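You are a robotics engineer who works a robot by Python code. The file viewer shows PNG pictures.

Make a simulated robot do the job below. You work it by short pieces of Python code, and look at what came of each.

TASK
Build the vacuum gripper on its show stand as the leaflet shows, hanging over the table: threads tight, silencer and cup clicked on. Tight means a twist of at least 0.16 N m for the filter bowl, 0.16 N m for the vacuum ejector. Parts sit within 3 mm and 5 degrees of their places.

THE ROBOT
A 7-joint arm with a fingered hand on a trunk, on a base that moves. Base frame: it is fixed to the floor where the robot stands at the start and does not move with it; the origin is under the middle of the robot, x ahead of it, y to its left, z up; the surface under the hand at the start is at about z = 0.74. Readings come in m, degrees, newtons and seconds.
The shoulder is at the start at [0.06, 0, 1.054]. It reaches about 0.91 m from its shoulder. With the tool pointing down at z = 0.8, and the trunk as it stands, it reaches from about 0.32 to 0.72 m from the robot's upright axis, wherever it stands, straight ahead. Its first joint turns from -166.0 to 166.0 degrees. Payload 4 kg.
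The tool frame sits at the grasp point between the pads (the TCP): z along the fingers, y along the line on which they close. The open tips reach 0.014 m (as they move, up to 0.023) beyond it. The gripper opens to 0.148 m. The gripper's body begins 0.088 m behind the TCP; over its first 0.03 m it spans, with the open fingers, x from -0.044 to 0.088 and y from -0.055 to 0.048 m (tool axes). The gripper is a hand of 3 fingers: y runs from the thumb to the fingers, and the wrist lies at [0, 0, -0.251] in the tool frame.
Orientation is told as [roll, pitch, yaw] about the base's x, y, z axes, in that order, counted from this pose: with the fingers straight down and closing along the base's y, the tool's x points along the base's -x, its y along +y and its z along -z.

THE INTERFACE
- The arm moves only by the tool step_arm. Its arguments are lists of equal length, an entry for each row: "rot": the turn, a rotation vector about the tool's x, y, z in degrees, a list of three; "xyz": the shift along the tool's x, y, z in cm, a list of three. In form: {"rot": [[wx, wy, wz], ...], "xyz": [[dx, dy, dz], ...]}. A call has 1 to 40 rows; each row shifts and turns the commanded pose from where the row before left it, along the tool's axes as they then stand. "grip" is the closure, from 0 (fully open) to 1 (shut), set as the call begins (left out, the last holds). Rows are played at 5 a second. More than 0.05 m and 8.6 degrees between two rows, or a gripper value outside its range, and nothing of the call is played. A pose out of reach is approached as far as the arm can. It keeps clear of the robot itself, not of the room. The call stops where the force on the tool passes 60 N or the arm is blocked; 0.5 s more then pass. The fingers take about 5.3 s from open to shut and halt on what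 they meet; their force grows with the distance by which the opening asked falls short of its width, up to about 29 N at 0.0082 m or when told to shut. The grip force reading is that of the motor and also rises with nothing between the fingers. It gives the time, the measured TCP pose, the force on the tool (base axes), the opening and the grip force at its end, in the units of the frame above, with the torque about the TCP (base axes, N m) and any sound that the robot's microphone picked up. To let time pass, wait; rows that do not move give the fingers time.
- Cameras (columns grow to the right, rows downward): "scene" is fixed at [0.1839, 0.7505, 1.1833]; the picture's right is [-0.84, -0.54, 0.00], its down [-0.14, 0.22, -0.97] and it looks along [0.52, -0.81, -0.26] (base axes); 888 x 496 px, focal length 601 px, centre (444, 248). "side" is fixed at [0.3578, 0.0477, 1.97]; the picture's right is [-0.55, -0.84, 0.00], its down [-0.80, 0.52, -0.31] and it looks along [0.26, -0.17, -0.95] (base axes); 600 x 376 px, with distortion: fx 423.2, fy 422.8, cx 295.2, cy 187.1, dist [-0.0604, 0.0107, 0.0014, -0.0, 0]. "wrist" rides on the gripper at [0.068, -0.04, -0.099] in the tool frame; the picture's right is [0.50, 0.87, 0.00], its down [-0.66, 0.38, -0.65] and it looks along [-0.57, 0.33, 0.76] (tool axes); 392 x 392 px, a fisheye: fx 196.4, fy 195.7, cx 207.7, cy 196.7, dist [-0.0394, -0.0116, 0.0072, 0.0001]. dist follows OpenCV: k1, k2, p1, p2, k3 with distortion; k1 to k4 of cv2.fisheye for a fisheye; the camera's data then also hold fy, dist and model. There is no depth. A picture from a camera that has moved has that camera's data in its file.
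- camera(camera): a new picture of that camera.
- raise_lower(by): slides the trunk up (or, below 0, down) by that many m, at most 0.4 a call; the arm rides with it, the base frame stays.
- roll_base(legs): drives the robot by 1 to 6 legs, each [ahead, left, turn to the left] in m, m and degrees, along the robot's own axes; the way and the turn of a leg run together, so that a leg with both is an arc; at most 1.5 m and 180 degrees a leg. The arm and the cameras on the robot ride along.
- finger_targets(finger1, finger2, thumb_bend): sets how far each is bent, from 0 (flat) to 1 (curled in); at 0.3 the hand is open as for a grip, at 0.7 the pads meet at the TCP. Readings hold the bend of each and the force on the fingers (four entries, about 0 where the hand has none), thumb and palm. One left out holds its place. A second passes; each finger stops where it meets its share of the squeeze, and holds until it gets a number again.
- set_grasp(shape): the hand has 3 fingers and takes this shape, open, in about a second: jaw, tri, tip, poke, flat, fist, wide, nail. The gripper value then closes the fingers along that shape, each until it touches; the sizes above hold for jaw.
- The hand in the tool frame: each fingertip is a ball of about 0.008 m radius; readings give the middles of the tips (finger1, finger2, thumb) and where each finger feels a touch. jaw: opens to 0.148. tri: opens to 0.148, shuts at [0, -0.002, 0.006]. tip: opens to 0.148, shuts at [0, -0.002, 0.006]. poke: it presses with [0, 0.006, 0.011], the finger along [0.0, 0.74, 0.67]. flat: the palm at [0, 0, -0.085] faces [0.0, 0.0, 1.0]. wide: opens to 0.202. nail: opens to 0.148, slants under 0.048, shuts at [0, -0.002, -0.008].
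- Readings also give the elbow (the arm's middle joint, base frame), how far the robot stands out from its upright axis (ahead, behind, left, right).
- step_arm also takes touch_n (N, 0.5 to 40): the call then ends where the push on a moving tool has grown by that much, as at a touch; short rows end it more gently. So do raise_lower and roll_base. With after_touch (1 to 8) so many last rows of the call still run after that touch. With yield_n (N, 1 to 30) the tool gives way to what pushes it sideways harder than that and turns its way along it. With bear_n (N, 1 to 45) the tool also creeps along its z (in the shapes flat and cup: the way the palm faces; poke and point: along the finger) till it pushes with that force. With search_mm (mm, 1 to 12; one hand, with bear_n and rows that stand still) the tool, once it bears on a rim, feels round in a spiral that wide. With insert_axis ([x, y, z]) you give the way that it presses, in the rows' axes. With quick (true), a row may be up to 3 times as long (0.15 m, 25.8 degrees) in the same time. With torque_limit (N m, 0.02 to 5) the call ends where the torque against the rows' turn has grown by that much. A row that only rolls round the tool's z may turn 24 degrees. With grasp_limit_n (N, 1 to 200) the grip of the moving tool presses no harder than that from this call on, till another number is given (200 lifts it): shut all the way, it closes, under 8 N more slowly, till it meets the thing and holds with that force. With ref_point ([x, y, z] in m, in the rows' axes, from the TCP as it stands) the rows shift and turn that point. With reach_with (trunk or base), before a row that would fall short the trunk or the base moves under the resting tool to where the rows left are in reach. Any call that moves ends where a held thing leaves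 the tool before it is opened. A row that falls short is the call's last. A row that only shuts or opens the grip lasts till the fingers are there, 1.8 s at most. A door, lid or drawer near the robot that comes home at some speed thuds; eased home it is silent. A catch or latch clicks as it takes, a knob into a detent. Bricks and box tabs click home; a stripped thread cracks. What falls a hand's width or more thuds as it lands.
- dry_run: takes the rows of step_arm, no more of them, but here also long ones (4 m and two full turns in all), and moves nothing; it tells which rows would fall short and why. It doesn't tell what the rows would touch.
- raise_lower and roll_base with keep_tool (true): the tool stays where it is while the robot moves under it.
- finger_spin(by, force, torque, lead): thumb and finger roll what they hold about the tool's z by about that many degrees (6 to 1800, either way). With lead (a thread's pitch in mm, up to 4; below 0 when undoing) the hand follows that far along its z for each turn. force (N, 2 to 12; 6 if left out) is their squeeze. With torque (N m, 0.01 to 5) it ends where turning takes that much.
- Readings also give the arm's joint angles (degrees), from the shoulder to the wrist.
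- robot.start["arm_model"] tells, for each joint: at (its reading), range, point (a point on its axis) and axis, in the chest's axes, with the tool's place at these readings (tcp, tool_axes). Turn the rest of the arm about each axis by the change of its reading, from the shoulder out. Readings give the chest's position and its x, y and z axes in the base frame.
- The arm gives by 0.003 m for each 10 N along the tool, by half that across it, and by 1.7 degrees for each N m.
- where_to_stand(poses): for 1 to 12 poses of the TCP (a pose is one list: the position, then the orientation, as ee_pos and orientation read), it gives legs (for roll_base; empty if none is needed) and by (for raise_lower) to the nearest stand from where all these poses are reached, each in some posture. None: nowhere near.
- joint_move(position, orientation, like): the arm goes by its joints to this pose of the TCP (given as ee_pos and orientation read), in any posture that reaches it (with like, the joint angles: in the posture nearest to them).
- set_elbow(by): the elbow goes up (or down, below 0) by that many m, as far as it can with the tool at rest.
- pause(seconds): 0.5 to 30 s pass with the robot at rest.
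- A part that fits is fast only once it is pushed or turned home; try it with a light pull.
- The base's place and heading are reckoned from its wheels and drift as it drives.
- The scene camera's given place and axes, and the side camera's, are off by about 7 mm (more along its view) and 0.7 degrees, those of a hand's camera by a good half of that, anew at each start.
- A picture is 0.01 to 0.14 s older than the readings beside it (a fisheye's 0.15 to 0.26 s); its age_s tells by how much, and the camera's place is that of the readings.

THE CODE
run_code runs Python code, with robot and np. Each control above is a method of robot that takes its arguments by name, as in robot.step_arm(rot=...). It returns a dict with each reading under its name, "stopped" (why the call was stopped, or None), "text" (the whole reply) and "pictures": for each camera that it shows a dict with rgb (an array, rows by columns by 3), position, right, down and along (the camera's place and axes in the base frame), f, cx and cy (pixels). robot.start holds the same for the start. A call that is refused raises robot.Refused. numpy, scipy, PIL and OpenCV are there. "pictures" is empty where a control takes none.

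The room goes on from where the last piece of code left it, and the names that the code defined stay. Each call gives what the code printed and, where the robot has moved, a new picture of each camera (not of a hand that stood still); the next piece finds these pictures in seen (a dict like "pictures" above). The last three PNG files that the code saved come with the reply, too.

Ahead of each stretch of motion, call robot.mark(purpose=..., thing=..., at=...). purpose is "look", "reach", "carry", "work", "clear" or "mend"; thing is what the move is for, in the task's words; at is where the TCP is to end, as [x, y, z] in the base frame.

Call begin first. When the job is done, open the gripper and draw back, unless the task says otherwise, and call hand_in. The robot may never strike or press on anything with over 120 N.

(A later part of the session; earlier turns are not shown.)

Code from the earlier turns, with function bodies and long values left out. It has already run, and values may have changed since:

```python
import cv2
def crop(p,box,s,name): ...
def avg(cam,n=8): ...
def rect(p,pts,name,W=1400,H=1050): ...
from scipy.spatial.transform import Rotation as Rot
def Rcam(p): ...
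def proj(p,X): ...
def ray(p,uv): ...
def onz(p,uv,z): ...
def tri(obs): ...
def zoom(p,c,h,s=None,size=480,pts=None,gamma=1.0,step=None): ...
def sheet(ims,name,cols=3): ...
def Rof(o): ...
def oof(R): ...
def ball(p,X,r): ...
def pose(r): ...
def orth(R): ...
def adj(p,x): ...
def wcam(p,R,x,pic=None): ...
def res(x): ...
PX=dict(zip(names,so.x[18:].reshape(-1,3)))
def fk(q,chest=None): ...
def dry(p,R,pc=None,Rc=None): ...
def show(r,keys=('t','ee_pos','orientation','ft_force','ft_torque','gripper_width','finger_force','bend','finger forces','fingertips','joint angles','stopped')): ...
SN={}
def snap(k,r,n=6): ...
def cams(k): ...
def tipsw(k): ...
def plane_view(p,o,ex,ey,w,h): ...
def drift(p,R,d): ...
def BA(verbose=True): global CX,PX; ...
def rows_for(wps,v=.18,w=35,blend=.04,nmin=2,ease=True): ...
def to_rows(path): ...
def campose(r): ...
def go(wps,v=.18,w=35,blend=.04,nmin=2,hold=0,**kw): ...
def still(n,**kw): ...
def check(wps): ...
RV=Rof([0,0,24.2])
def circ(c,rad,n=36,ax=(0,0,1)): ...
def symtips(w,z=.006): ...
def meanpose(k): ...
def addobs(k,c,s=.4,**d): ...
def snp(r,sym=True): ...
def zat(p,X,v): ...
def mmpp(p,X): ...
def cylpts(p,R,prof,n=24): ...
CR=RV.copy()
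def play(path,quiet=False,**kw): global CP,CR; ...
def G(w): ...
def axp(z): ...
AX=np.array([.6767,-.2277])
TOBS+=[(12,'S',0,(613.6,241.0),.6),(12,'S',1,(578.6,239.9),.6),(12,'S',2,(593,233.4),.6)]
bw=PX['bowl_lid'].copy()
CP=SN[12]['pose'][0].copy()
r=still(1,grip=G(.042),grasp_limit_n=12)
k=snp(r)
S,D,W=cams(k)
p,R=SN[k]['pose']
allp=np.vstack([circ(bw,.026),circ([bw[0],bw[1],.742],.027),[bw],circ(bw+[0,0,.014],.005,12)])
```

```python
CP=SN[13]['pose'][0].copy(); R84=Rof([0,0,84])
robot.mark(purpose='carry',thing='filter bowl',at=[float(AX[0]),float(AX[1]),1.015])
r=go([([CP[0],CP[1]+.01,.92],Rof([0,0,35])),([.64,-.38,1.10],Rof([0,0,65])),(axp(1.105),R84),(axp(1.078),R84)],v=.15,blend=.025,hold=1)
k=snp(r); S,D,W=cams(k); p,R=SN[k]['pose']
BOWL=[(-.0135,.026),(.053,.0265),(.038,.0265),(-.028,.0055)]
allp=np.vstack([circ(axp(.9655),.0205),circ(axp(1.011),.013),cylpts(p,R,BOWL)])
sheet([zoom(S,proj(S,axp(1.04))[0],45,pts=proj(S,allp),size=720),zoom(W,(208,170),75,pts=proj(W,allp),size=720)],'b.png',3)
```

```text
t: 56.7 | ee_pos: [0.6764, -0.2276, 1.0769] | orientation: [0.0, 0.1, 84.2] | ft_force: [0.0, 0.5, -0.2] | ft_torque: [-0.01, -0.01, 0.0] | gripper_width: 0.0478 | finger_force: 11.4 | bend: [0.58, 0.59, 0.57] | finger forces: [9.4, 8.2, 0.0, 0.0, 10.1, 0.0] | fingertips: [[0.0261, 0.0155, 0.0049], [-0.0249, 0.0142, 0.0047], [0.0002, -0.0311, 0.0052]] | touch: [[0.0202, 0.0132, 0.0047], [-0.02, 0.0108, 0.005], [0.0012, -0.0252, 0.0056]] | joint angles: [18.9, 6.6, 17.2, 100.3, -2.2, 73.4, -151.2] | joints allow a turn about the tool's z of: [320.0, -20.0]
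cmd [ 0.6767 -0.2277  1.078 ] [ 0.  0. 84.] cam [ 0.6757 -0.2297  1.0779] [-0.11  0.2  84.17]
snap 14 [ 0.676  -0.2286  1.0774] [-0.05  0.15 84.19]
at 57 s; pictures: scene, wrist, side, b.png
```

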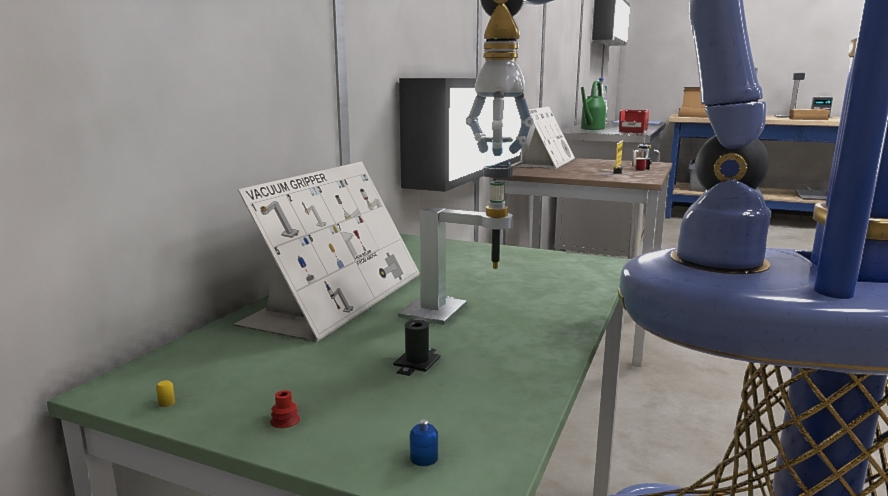

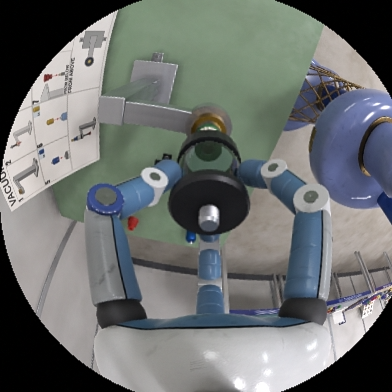

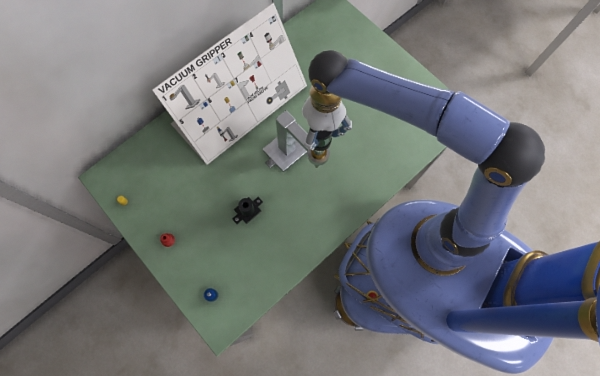

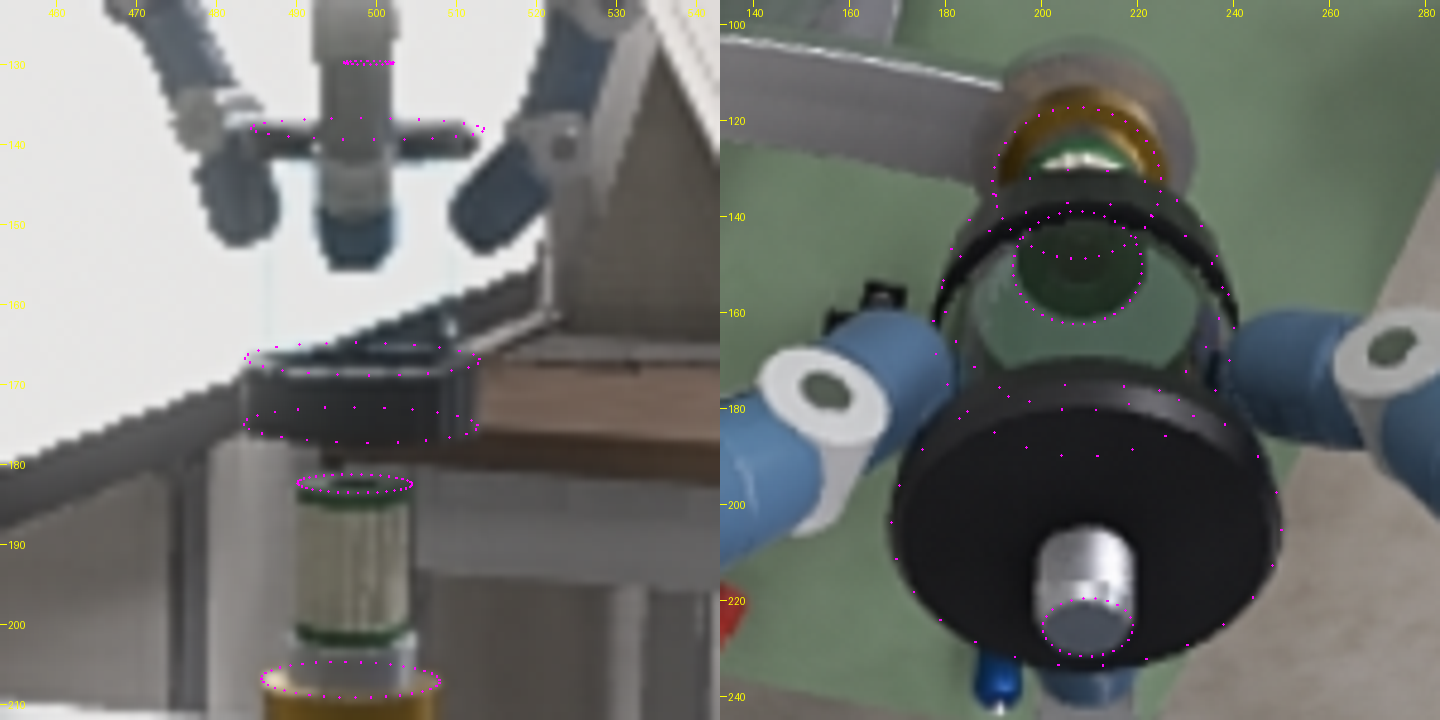

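```python
CP=SN[14]['pose'][0].copy(); c=CP[:2]+[.0004,.0003]
r=go([([c[0],c[1],1.032],R84)],v=.06,quiet=True)
r=go([([c[0],c[1],1.004],R84)],v=.012,touch_n=4)
k=snp(r); S,D,W=cams(k); p,R=SN[k]['pose']
allp=np.vstack([circ(axp(.95),.0205),circ(axp(1.011),.013),cylpts(p,R,BOWL)])
sheet([zoom(S,proj(S,axp(.99))[0],32,pts=proj(S,allp),size=720),zoom(W,(208,170),75,pts=proj(W,allp),size=720)],'b.png',3)
```

```text
t: 61.4 | ee_pos: [0.6756, -0.2283, 1.0087] | orientation: [-0.1, 0.1, 84.2] | ft_force: [0.4, -0.4, 1.2] | ft_torque: [0.0, -0.03, 0.02] | gripper_width: 0.0469 | finger_force: 11.6 | bend: [0.58, 0.59, 0.57] | finger forces: [9.8, 8.3, 0.0, 0.0, 11.0, 0.0] | fingertips: [[0.0261, 0.0155, 0.0049], [-0.0249, 0.0142, 0.0047], [0.0008, -0.0301, 0.005]] | touch: [[0.0216, 0.013, 0.0048], [-0.0197, 0.0104, 0.0053], [0.001, -0.025, 0.005]] | joint angles: [18.4, 9.7, 17.0, 108.8, -3.3, 61.8, -150.0] | joints allow a turn about the tool's z of: [330.0, -20.0] | stopped in row 13: the force on the tool changed by as much as was asked; the commanded pose now lies on the row's line, as far along as the tool got
cmd [ 0.6758 -0.2281  1.0091] [ 0.  0. 84.] cam [ 0.6759 -0.2279  1.0096] [-0.13  0.1  84.16]
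snap 15 [ 0.6758 -0.2281  1.0091] [-0.12  0.1  84.18]
at 61 s; pictures: scene, wrist, side, b.png
```

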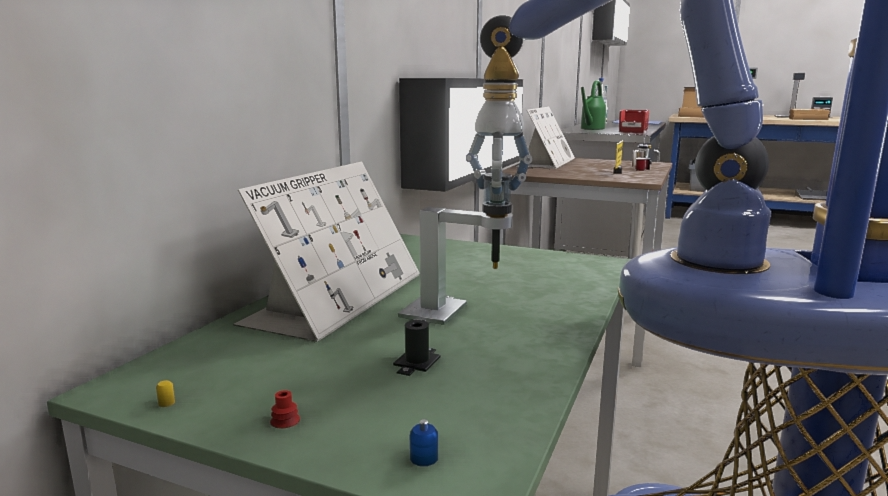

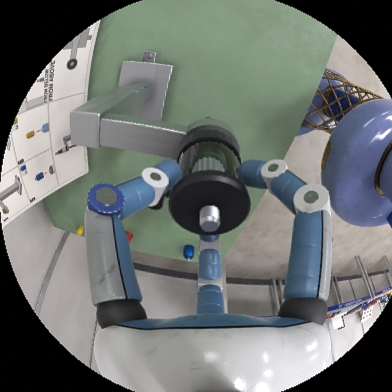

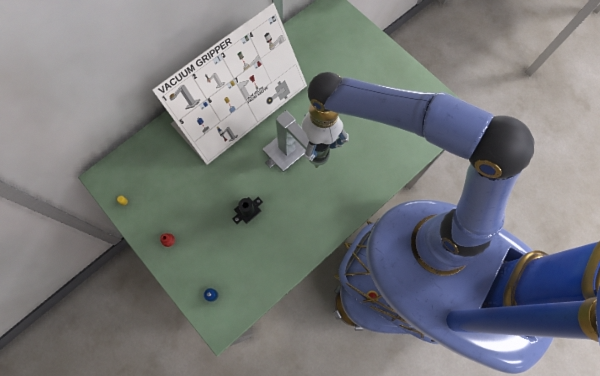

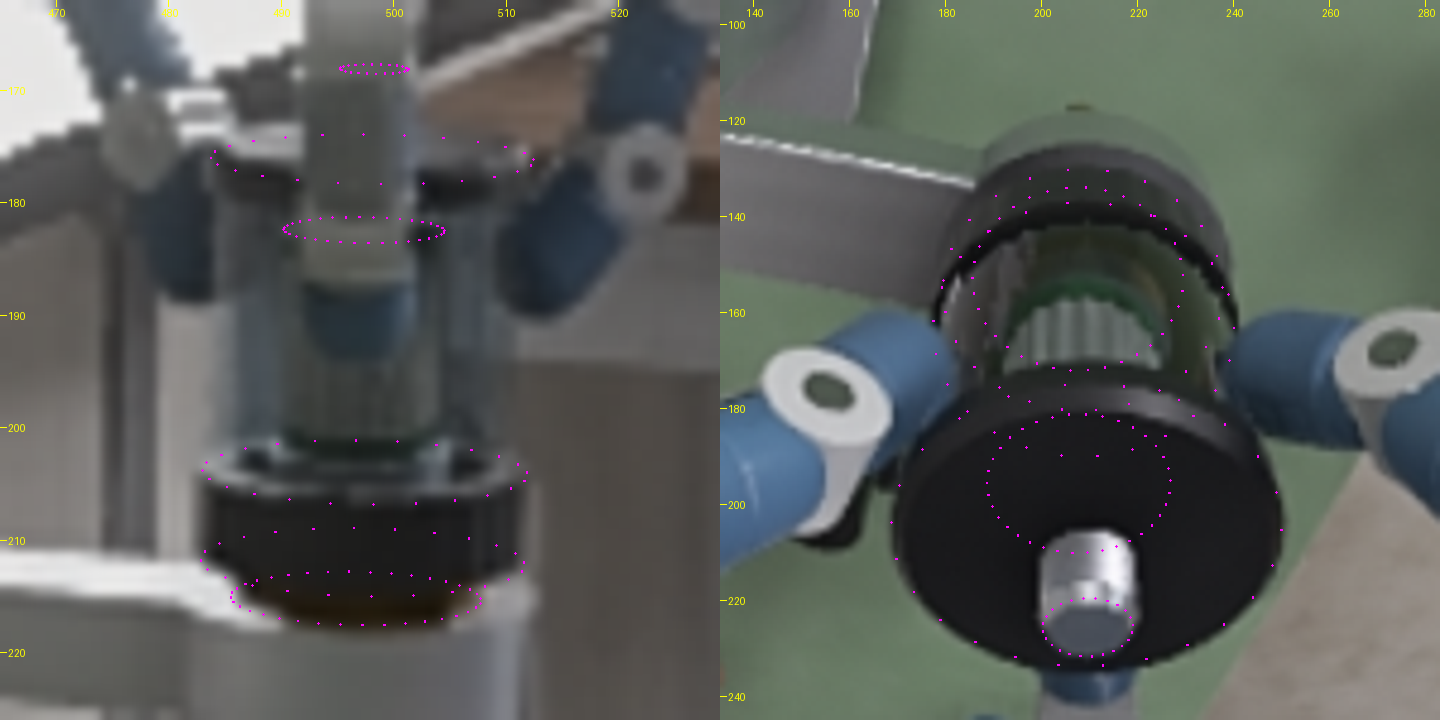

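```python
def spin(deg,per=12,dz=0,**kw):
    n=max(1,int(round(abs(deg)/per)))
    return play([(CP+CR[:,2]*dz*(i+1)/n,CR@Rot.from_rotvec([0,0,deg*(i+1)/n],degrees=True).as_matrix()) for i in range(n)],**kw)
robot.mark(purpose='work',thing='filter bowl',at=[float(AX[0]),float(AX[1]),1.004])
r=spin(312,12,bear_n=3,torque_limit=.14)
k=snp(r); S,D,W=cams(k); p,R=SN[k]['pose']
allp=np.vstack([circ(axp(.95),.0205),cylpts(p,R,BOWL)])
sheet([zoom(S,proj(S,axp(.99))[0],32,pts=proj(S,allp),size=720),zoom(W,(208,170),75,pts=proj(W,allp),size=720)],'b.png',3)
```

```text
t: 67.1 | ee_pos: [0.6758, -0.2271, 1.0078] | orientation: [-0.2, 0.1, 131.7] | ft_force: [0.2, -0.7, 2.3] | ft_torque: [-0.05, 0.02, -0.03] | gripper_width: 0.0475 | finger_force: 12.4 | bend: [0.58, 0.59, 0.57] | finger forces: [9.6, 8.9, 0.1, 0.0, 10.8, 0.1] | fingertips: [[0.0267, 0.0148, 0.0048], [-0.0236, 0.0149, 0.0048], [0.0008, -0.0301, 0.005]] | touch: [[0.0221, 0.013, 0.0053], [-0.0209, 0.011, 0.0051], [0.0012, -0.0256, 0.0054]] | joint angles: [-9.0, 9.6, -13.5, 109.2, 2.4, 61.3, 157.1] | joints allow a turn about the tool's z of: [20.0, -330.0]
cmd [ 0.6759 -0.2275  1.0081] [ -0.17   0.19 131.67] cam [ 0.6759 -0.2279  1.0084] [ -0.14   0.29 131.64]
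snap 16 [ 0.6759 -0.2275  1.0081] [ -0.17   0.19 131.67]
at 67 s; pictures: scene, wrist, side, b.png
```

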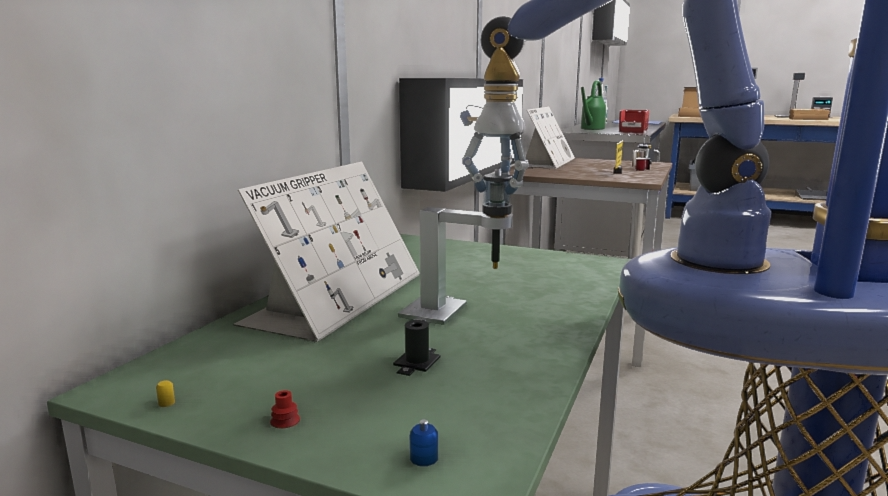

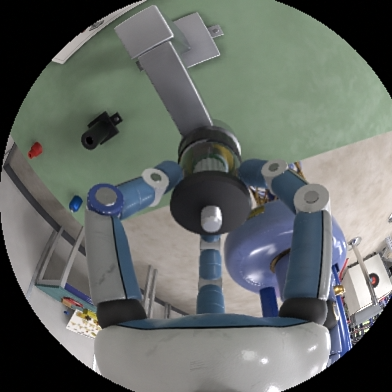

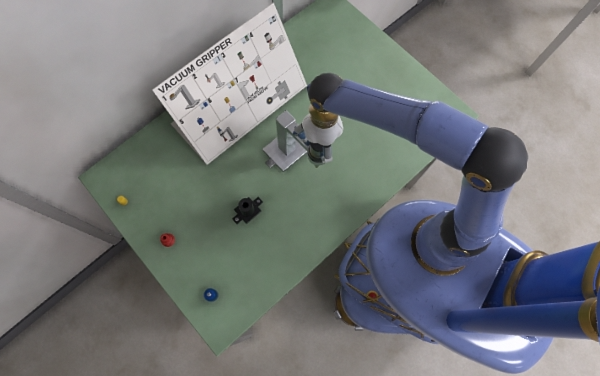

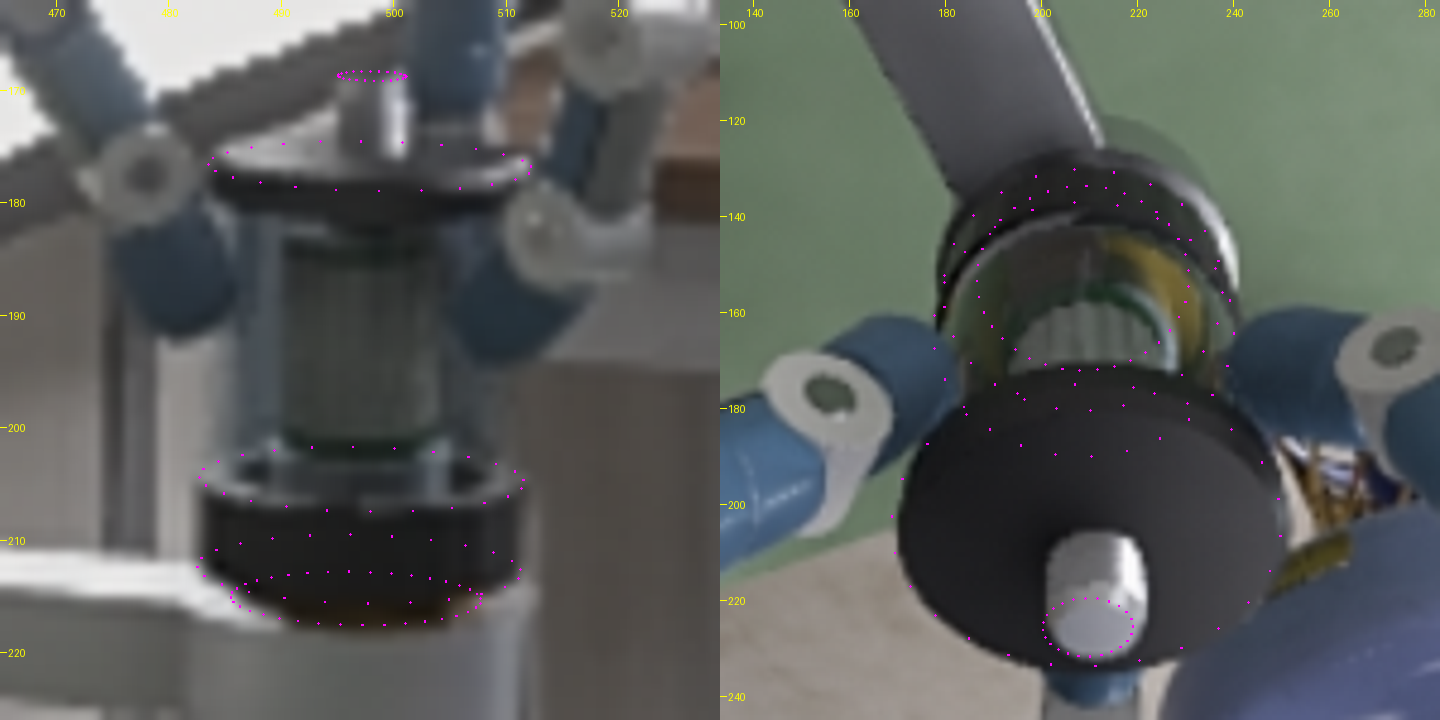

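```python
def dz_scene(a,b,box):
    x0,y0,x1,y1=box; A=a['rgb'][y0:y1,x0:x1].mean(2); B=b['rgb'].mean(2).astype(np.float32); best=[]
    for d in np.arange(-4,8,.1):
        Bs=cv2.warpAffine(B,np.float32([[1,0,-x0],[0,1,-y0-d]]),(x1-x0,y1-y0)); best.append((((A-Bs)**2).mean(),d))
    return round(min(best)[1]*1.83,2)
def restroke(wopen,wshut,lim,deg=312):
    still(1,grip=G(wopen),quiet=True); spin(-deg,22.3,quiet=True); return still(1,grip=G(wshut),grasp_limit_n=lim,quiet=True)
r=restroke(.061,.042,12); show(r)
r=spin(312,12,bear_n=3,torque_limit=.14)
k=snp(r); S,D,W=cams(k); p,R=SN[k]['pose']
print(dz_scene(SN[15]['S'],SN[16]['S'],(485,204,509,211)),dz_scene(SN[16]['S'],S,(494,164,503,182)))
allp=np.vstack([circ(axp(.95),.0205),cylpts(p,R,BOWL)])
sheet([zoom(S,proj(S,axp(.99))[0],32,pts=proj(S,allp),size=720),zoom(W,(208,170),75,pts=proj(W,allp),size=720)],'b.png',3)
```

```text
t: 72.9 | ee_pos: [0.6757, -0.2264, 1.0072] | orientation: [0.0, -0.1, 83.8] | ft_force: [1.2, -1.0, 0.8] | mean force: [0.56, 0.03, 0.07] | ft_torque: [-0.02, 0.02, -0.01] | gripper_width: 0.0457 | finger_force: 11.3 | bend: [0.58, 0.59, 0.58] | finger forces: [8.5, 8.7, 0.1, 0.0, 11.0, 0.1] | fingertips: [[0.0262, 0.0152, 0.0058], [-0.0241, 0.0143, 0.0054], [0.0, -0.0296, 0.0061]] | touch: [[0.0218, 0.0118, 0.0045], [-0.0188, 0.0119, 0.0046], [0.0009, -0.0249, 0.0058]] | joint angles: [17.0, 10.0, 15.4, 108.8, -3.0, 61.7, -150.0] | joints allow a turn about the tool's z of: [330.0, -20.0]
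t: 78.6 | ee_pos: [0.6758, -0.2271, 1.0041] | orientation: [0.2, 0.0, 132.2] | ft_force: [-0.7, -0.7, 3.5] | ft_torque: [-0.01, 0.07, 0.07] | gripper_width: 0.0467 | finger_force: 11.8 | bend: [0.58, 0.6, 0.57] | finger forces: [10.5, 9.3, 0.0, 0.0, 11.8, 0.0] | fingertips: [[0.0273, 0.015, 0.0049], [-0.0241, 0.0143, 0.0054], [0.0004, -0.0296, 0.0052]] | touch: [[0.022, 0.0119, 0.0054], [-0.0195, 0.0124, 0.0051], [-0.0003, -0.0251, 0.0052]] | joint angles: [-10.7, 10.1, -15.4, 109.2, 3.0, 61.3, 156.1] | joints allow a turn about the tool's z of: [20.0, -330.0]
cmd [ 0.6754 -0.2281  1.005 ] [  0.23   0.06 132.11] cam [ 0.6751 -0.229   1.0058] [  0.25   0.12 132.02]
snap 17 [ 0.6754 -0.2281  1.005 ] [  0.23   0.06 132.11]
1.65 0.92
at 79 s; pictures: scene, wrist, side, b.png
```

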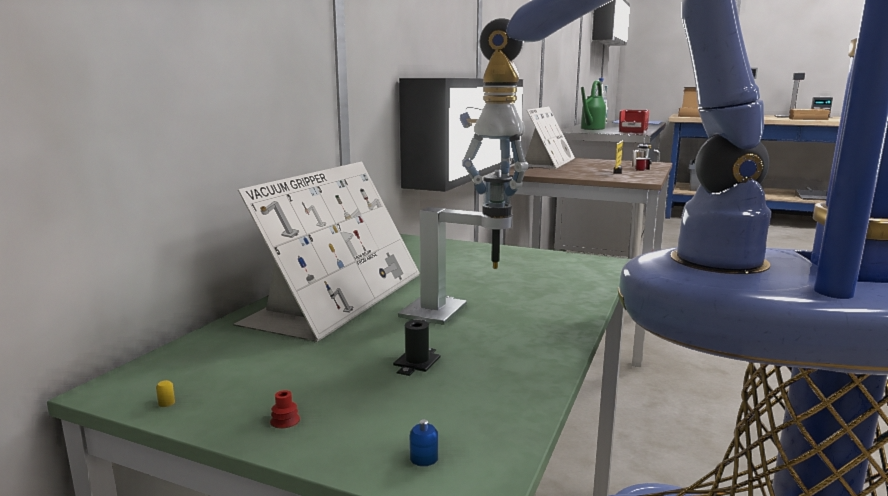

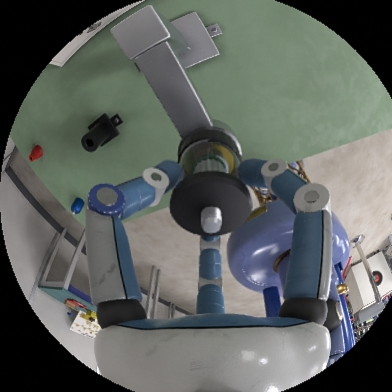

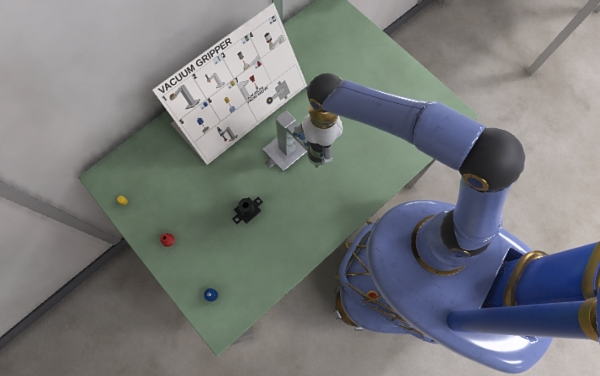

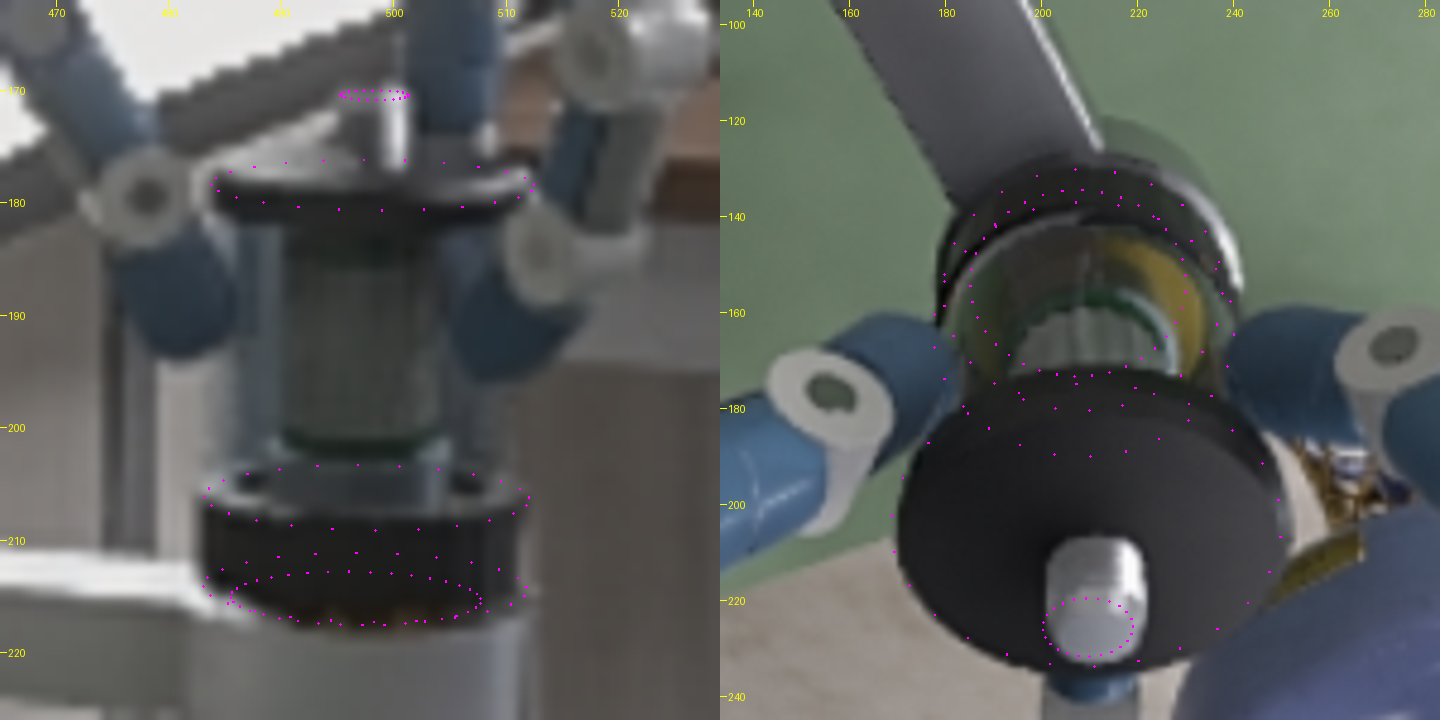

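```python
r=restroke(.061,.042,12); show(r)
r=spin(312,8,bear_n=3,torque_limit=.21)
k=snp(r); S,D,W=cams(k); p,R=SN[k]['pose']
print(r['text'])
allp=np.vstack([circ(axp(.95),.0205),cylpts(p,R,BOWL)])
sheet([zoom(S,proj(S,axp(.99))[0],32,size=720),zoom(W,(208,170),75,pts=proj(W,allp),size=720)],'b.png',3)
```

```text
t: 84.4 | ee_pos: [0.6743, -0.2282, 1.0022] | orientation: [0.0, 0.1, 84.1] | ft_force: [1.6, -0.4, 0.5] | mean force: [0.7, -0.27, 0.09] | ft_torque: [-0.03, -0.03, -0.01] | gripper_width: 0.0473 | finger_force: 12.3 | bend: [0.58, 0.59, 0.57] | finger forces: [9.2, 8.2, 0.0, 0.0, 10.7, 0.1] | fingertips: [[0.027, 0.0156, 0.0039], [-0.0249, 0.0151, 0.0054], [-0.0004, -0.0301, 0.0062]] | touch: [[0.0215, 0.0119, 0.0051], [-0.021, 0.0124, 0.0047], [0.0006, -0.0264, 0.0059]] | joint angles: [16.2, 10.1, 14.4, 109.3, -2.9, 61.0, -150.4] | joints allow a turn about the tool's z of: [330.0, -20.0]
t: 92.6 | ee_pos: [0.6746, -0.2264, 1.0005] | orientation: [-0.1, 0.4, 132.0] | ft_force: [1.8, 0.0, 2.6] | ft_torque: [0.03, -0.01, 0.01] | gripper_width: 0.0481 | finger_force: 12.1 | bend: [0.58, 0.59, 0.57] | finger forces: [10.1, 8.9, 0.0, 0.0, 13.1, 0.1] | fingertips: [[0.0277, 0.015, 0.005], [-0.0249, 0.0151, 0.0054], [0.0006, -0.0308, 0.0052]] | touch: [[0.023, 0.0107, 0.0056], [-0.0203, 0.0132, 0.005], [0.0005, -0.0253, 0.0049]] | joint angles: [-12.0, 10.2, -16.8, 110.0, 3.0, 60.1, 156.3] | joints allow a turn about the tool's z of: [20.0, -330.0]
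cmd [ 0.6745 -0.2275  1.0005] [ -0.05   0.38 131.99] cam [ 0.6744 -0.2287  1.0005] [  0.     0.37 131.98]
snap 18 [ 0.6745 -0.2275  1.0005] [ -0.05   0.38 131.99]
t: 92.6
ee_pos: [0.6746, -0.2264, 1.0005]
orientation: [-0.1, 0.4, 132.0]
ft_force: [1.8, 0.0, 2.6]
ft_torque: [0.03, -0.01, 0.01]
gripper_width: 0.0481
finger_force: 12.1
shape: tip
bend: [0.58, 0.59, 0.57]
finger forces: [10.1, 8.9, 0.0, 0.0, 13.1, 0.1]
fingertips: [[0.0277, 0.015, 0.005], [-0.0249, 0.0151, 0.0054], [0.0006, -0.0308, 0.0052]]
touch: [[0.023, 0.0107, 0.0056], [-0.0203, 0.0132, 0.005], [0.0005, -0.0253, 0.0049]]
joint angles: [-12.0, 10.2, -16.8, 110.0, 3.0, 60.1, 156.3]
elbow: [0.3902, -0.3207, 1.3787]
joints allow a turn about the tool's z of: [20.0, -330.0]
trunk travel left (down, up): [-0.489, 0.101]
robot x, y, heading: [0.2526, -0.3913, 24.2]
stands out: [0.535, 0.299, 0.32, 0.32]
chest position: [0.2525, -0.3915, 1.0543]
chest axes: [[0.9121, 0.4099, 0.0001], [-0.4099, 0.9121, 0.0], [-0.0001, 0.0, 1.0]]
at 93 s; pictures: scene, wrist, side, b.png
```

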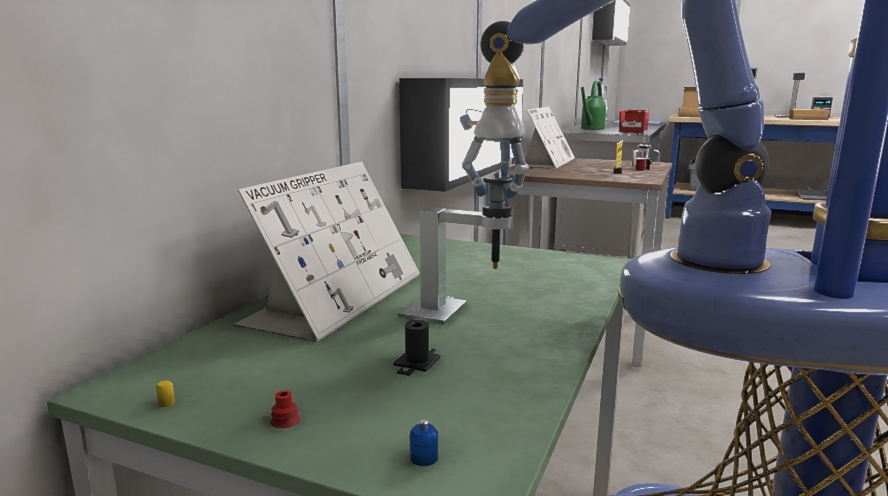

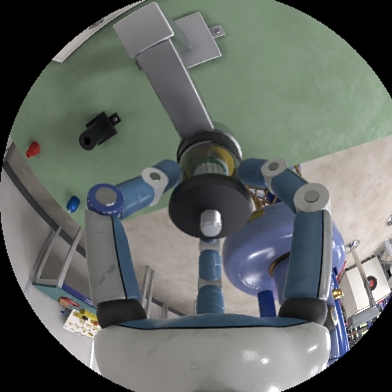

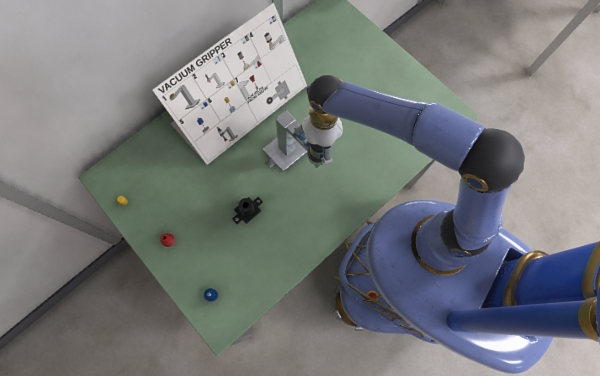

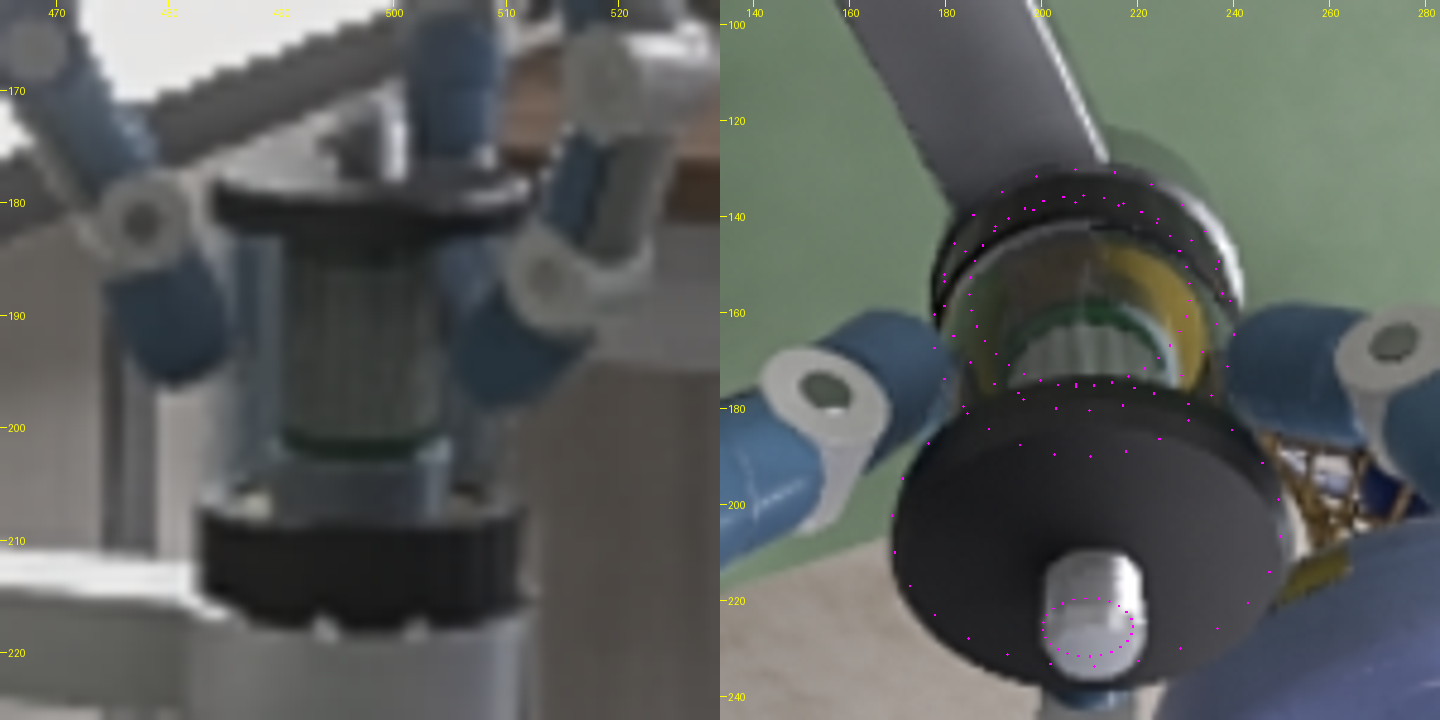

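```python
def restroke(wopen,wshut,lim,deg=312,shift=(0,0,0)):
    still(1,grip=G(wopen),quiet=True)
    n=int(np.ceil(deg/22.5))
    play([(CP,CR@Rot.from_rotvec([0,0,-(deg-6)*(i+1)/n],degrees=True).as_matrix()) for i in range(n)]+[(CP+shift,Rof([0,0,oof(CR)[2]+deg]))],quiet=True)
    return still(1,grip=G(wshut),grasp_limit_n=lim,quiet=True)
r=restroke(.061,.042,12,shift=np.array([.0012,0,.001])); show(r)
r=spin(200,5,bear_n=3,torque_limit=.21)
k=snp(r); S,D,W=cams(k); p,R=SN[k]['pose']
sheet([zoom(S,proj(S,axp(.99))[0],32,size=720),zoom(W,(208,170),75,size=720)],'b.png',3)
```

```text
t: 98.7 | ee_pos: [0.6762, -0.2261, 0.9991] | orientation: [0.3, -0.1, 84.3] | ft_force: [0.8, -0.4, 0.4] | mean force: [0.46, 0.09, -0.15] | ft_torque: [-0.01, 0.02, 0.01] | gripper_width: 0.047 | finger_force: 11.7 | bend: [0.58, 0.59, 0.58] | finger forces: [8.8, 8.7, 0.1, 0.0, 9.9, 0.0] | fingertips: [[0.0256, 0.0156, 0.005], [-0.0245, 0.0147, 0.0046], [0.0002, -0.0285, 0.0055]] | touch: [[0.0203, 0.0125, 0.0052], [-0.0213, 0.0125, 0.0052], [0.0003, -0.0232, 0.0044]] | joint angles: [16.1, 10.6, 14.2, 109.4, -2.7, 60.6, -150.9] | joints allow a turn about the tool's z of: [330.0, -20.0]
t: 105.2 | ee_pos: [0.6789, -0.2288, 0.9984] | orientation: [0.1, 0.0, -56.7] | ft_force: [0.7, -0.6, 0.7] | ft_torque: [-0.03, -0.02, 0.18] | gripper_width: 0.0471 | finger_force: 12.2 | bend: [0.58, 0.59, 0.57] | finger forces: [10.3, 9.0, 0.1, 0.1, 11.4, 0.1] | fingertips: [[0.027, 0.0136, 0.0045], [-0.0245, 0.0147, 0.0046], [-0.0009, -0.0295, 0.0043]] | touch: [[0.0225, 0.0117, 0.0057], [-0.02, 0.0129, 0.0059], [0.0018, -0.0254, 0.0047]] | joint angles: [3.1, 10.2, -0.4, 109.8, 0.0, 59.9, -12.6] | joints allow a turn about the tool's z of: [190.0, -160.0] | stopped in row 29: the torque grew by the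 amount asked; the commanded pose is now the measured one
cmd [ 0.678  -0.2282  0.9988] [  0.06   0.03 -56.68] cam [ 0.6771 -0.2275  0.9991] [  0.01   0.07 -56.67]
snap 19 [ 0.678  -0.2282  0.9988] [  0.06   0.03 -56.68]
at 105 s; pictures: scene, wrist, side, b.png
```

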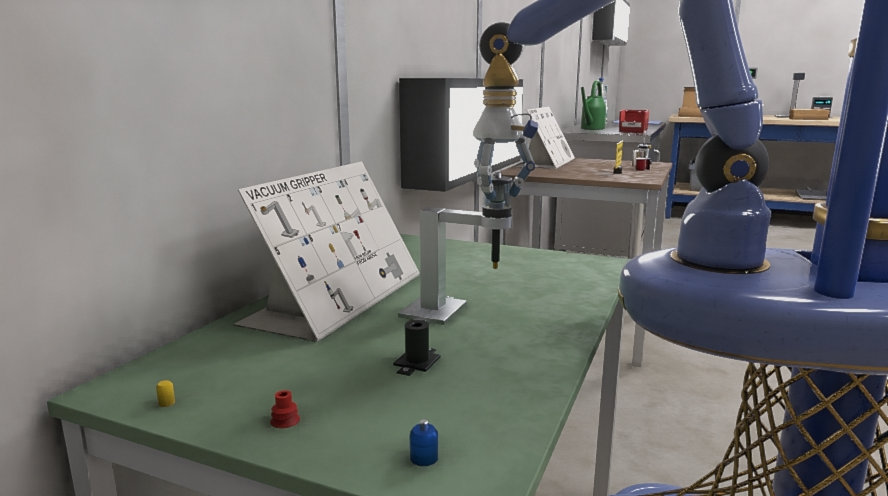

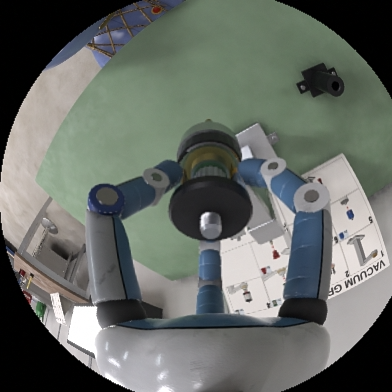

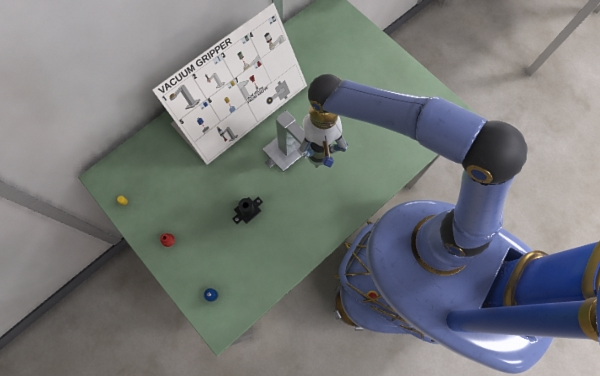

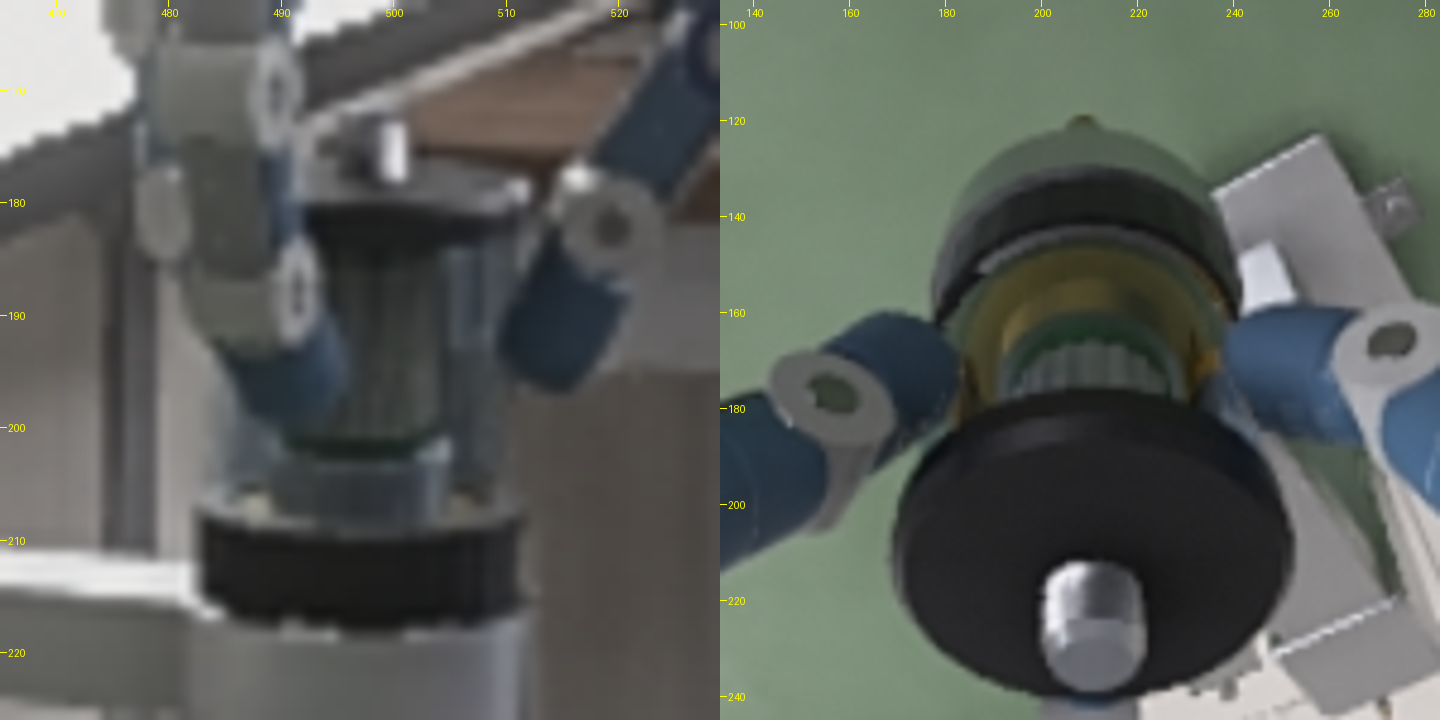

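```python
def snug(target=.225,step=2,nmax=6):
    for i in range(nmax):
        r=spin(step,step,quiet=True); r2=still(1,quiet=True); t=(r['ft_torque'][2]+r2['ft_torque'][2])/2
        print(r['orientation'],r['ft_torque'],r2['ft_torque'],r['stopped'],[l for q in (r,r2) for l in q['text'].split('\n') if 'sound' in l or 'heard' in l])
        if t>=target: break
    return r2
r=snug(); show(r)
```

```text
[0.1, -0.1, -58.3] [-0.03, 0.02, 0.27] [-0.01, -0.04, 0.26] None []
t: 106.0 | ee_pos: [0.6788, -0.2288, 0.9984] | orientation: [0.1, -0.1, -58.2] | ft_force: [1.7, -2.6, 0.3] | mean force: [1.42, -2.36, 0.79] | ft_torque: [-0.01, -0.04, 0.26] | gripper_width: 0.0471 | finger_force: 11.9 | bend: [0.58, 0.59, 0.57] | finger forces: [9.9, 9.6, 0.0, 0.1, 11.3, 0.0] | fingertips: [[0.027, 0.0136, 0.0045], [-0.0245, 0.0147, 0.0046], [-0.0009, -0.0295, 0.0043]] | touch: [[0.0229, 0.0116, 0.005], [-0.0216, 0.0123, 0.0052], [0.0005, -0.0253, 0.0043]] | joint angles: [2.8, 10.2, -0.6, 109.8, 0.0, 59.9, -11.0] | joints allow a turn about the tool's z of: [190.0, -170.0]
at 106 s; pictures: scene, wrist, side
```

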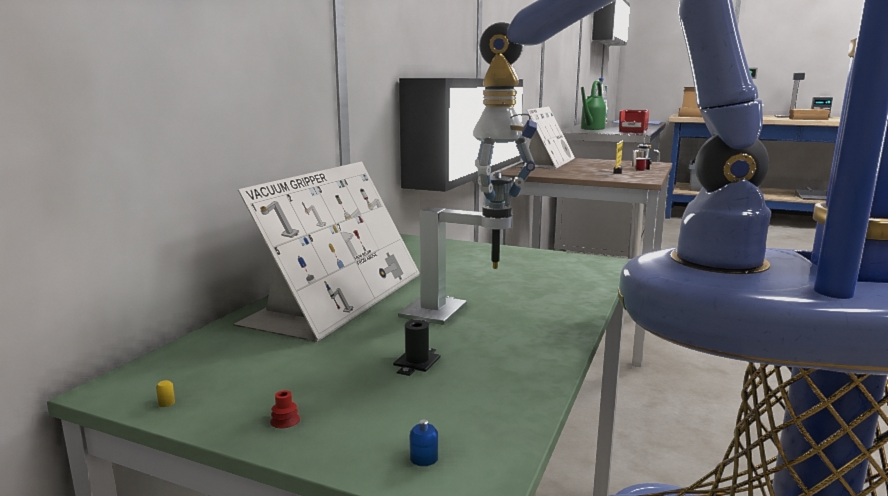

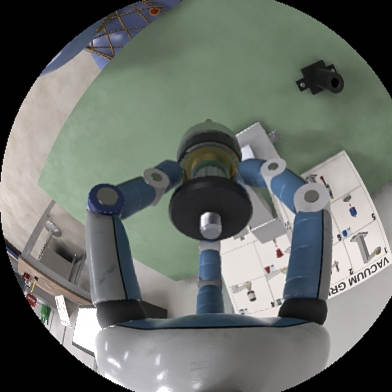

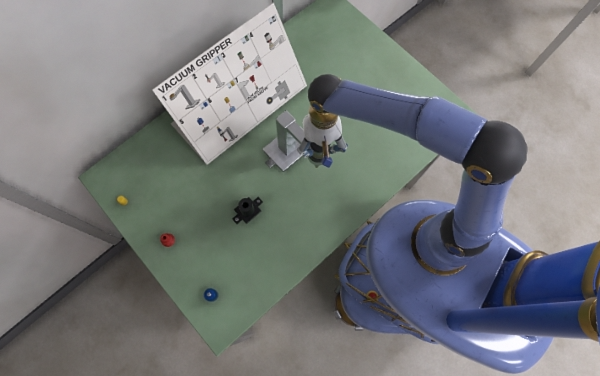

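```python
robot.mark(purpose='clear',thing='filter bowl',at=[float(AX[0]),float(AX[1]),1.07])
r=still(1,grip=G(.066),quiet=True)
e=PX['ej_stub'].copy()
robot.mark(purpose='reach',thing='vacuum ejector',at=[float(e[0]),float(e[1]),0.768])
r=go([(axp(1.085),Rof([0,0,-50])),([.60,.03,1.04],Rof([0,0,-5])),([e[0],e[1],.89],RV),([e[0],e[1],.825],RV)],v=.17,blend=.025,hold=1)
k=snp(r); S,D,W=cams(k)
allp=np.vstack([circ([e[0],e[1],.775],.017),circ([e[0],e[1],.741],.017),[e],circ(e,.005,12)])
sheet([zoom(S,proj(S,e)[0],55,pts=np.vstack([proj(S,allp)]+[ball(S,t,.008) for t in tipsw(k)]),size=720),zoom(W,proj(W,e)[0]-[0,12],35,pts=proj(W,allp),size=720),zoom(S,proj(S,axp(.99))[0],32,size=720),zoom(D,proj(D,axp(1.0))[0],15,size=720,pts=proj(D,circ(axp(1.016),.026)))],'b.png',2)
```

```text
t: 112.5 | ee_pos: [0.5467, 0.2126, 0.824] | orientation: [-0.2, -0.1, 23.9] | ft_force: [-0.1, 0.0, -0.8] | ft_torque: [0.01, 0.02, -0.04] | gripper_width: 0.0657 | finger_force: 0.1 | bend: [0.52, 0.52, 0.52] | finger forces: [0.0, 0.0, 0.0, 0.1, 0.0, 0.0] | fingertips: [[0.0357, 0.0203, 0.0058], [-0.0347, 0.02, 0.0063], [0.0002, -0.0414, 0.0051]] | joint angles: [-35.7, 64.8, 19.1, 50.1, -18.8, 67.7, -38.3] | joints allow a turn about the tool's z of: [230.0, -140.0]
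cmd [0.5469 0.2135 0.825 ] [ 0.   0.  24.2] cam [0.5466 0.213  0.825 ] [-0.19  0.11 24.03]
snap 20 [0.5466 0.2128 0.8245] [-0.19  0.   23.96]
at 112 s; pictures: scene, wrist, side, b.png
```

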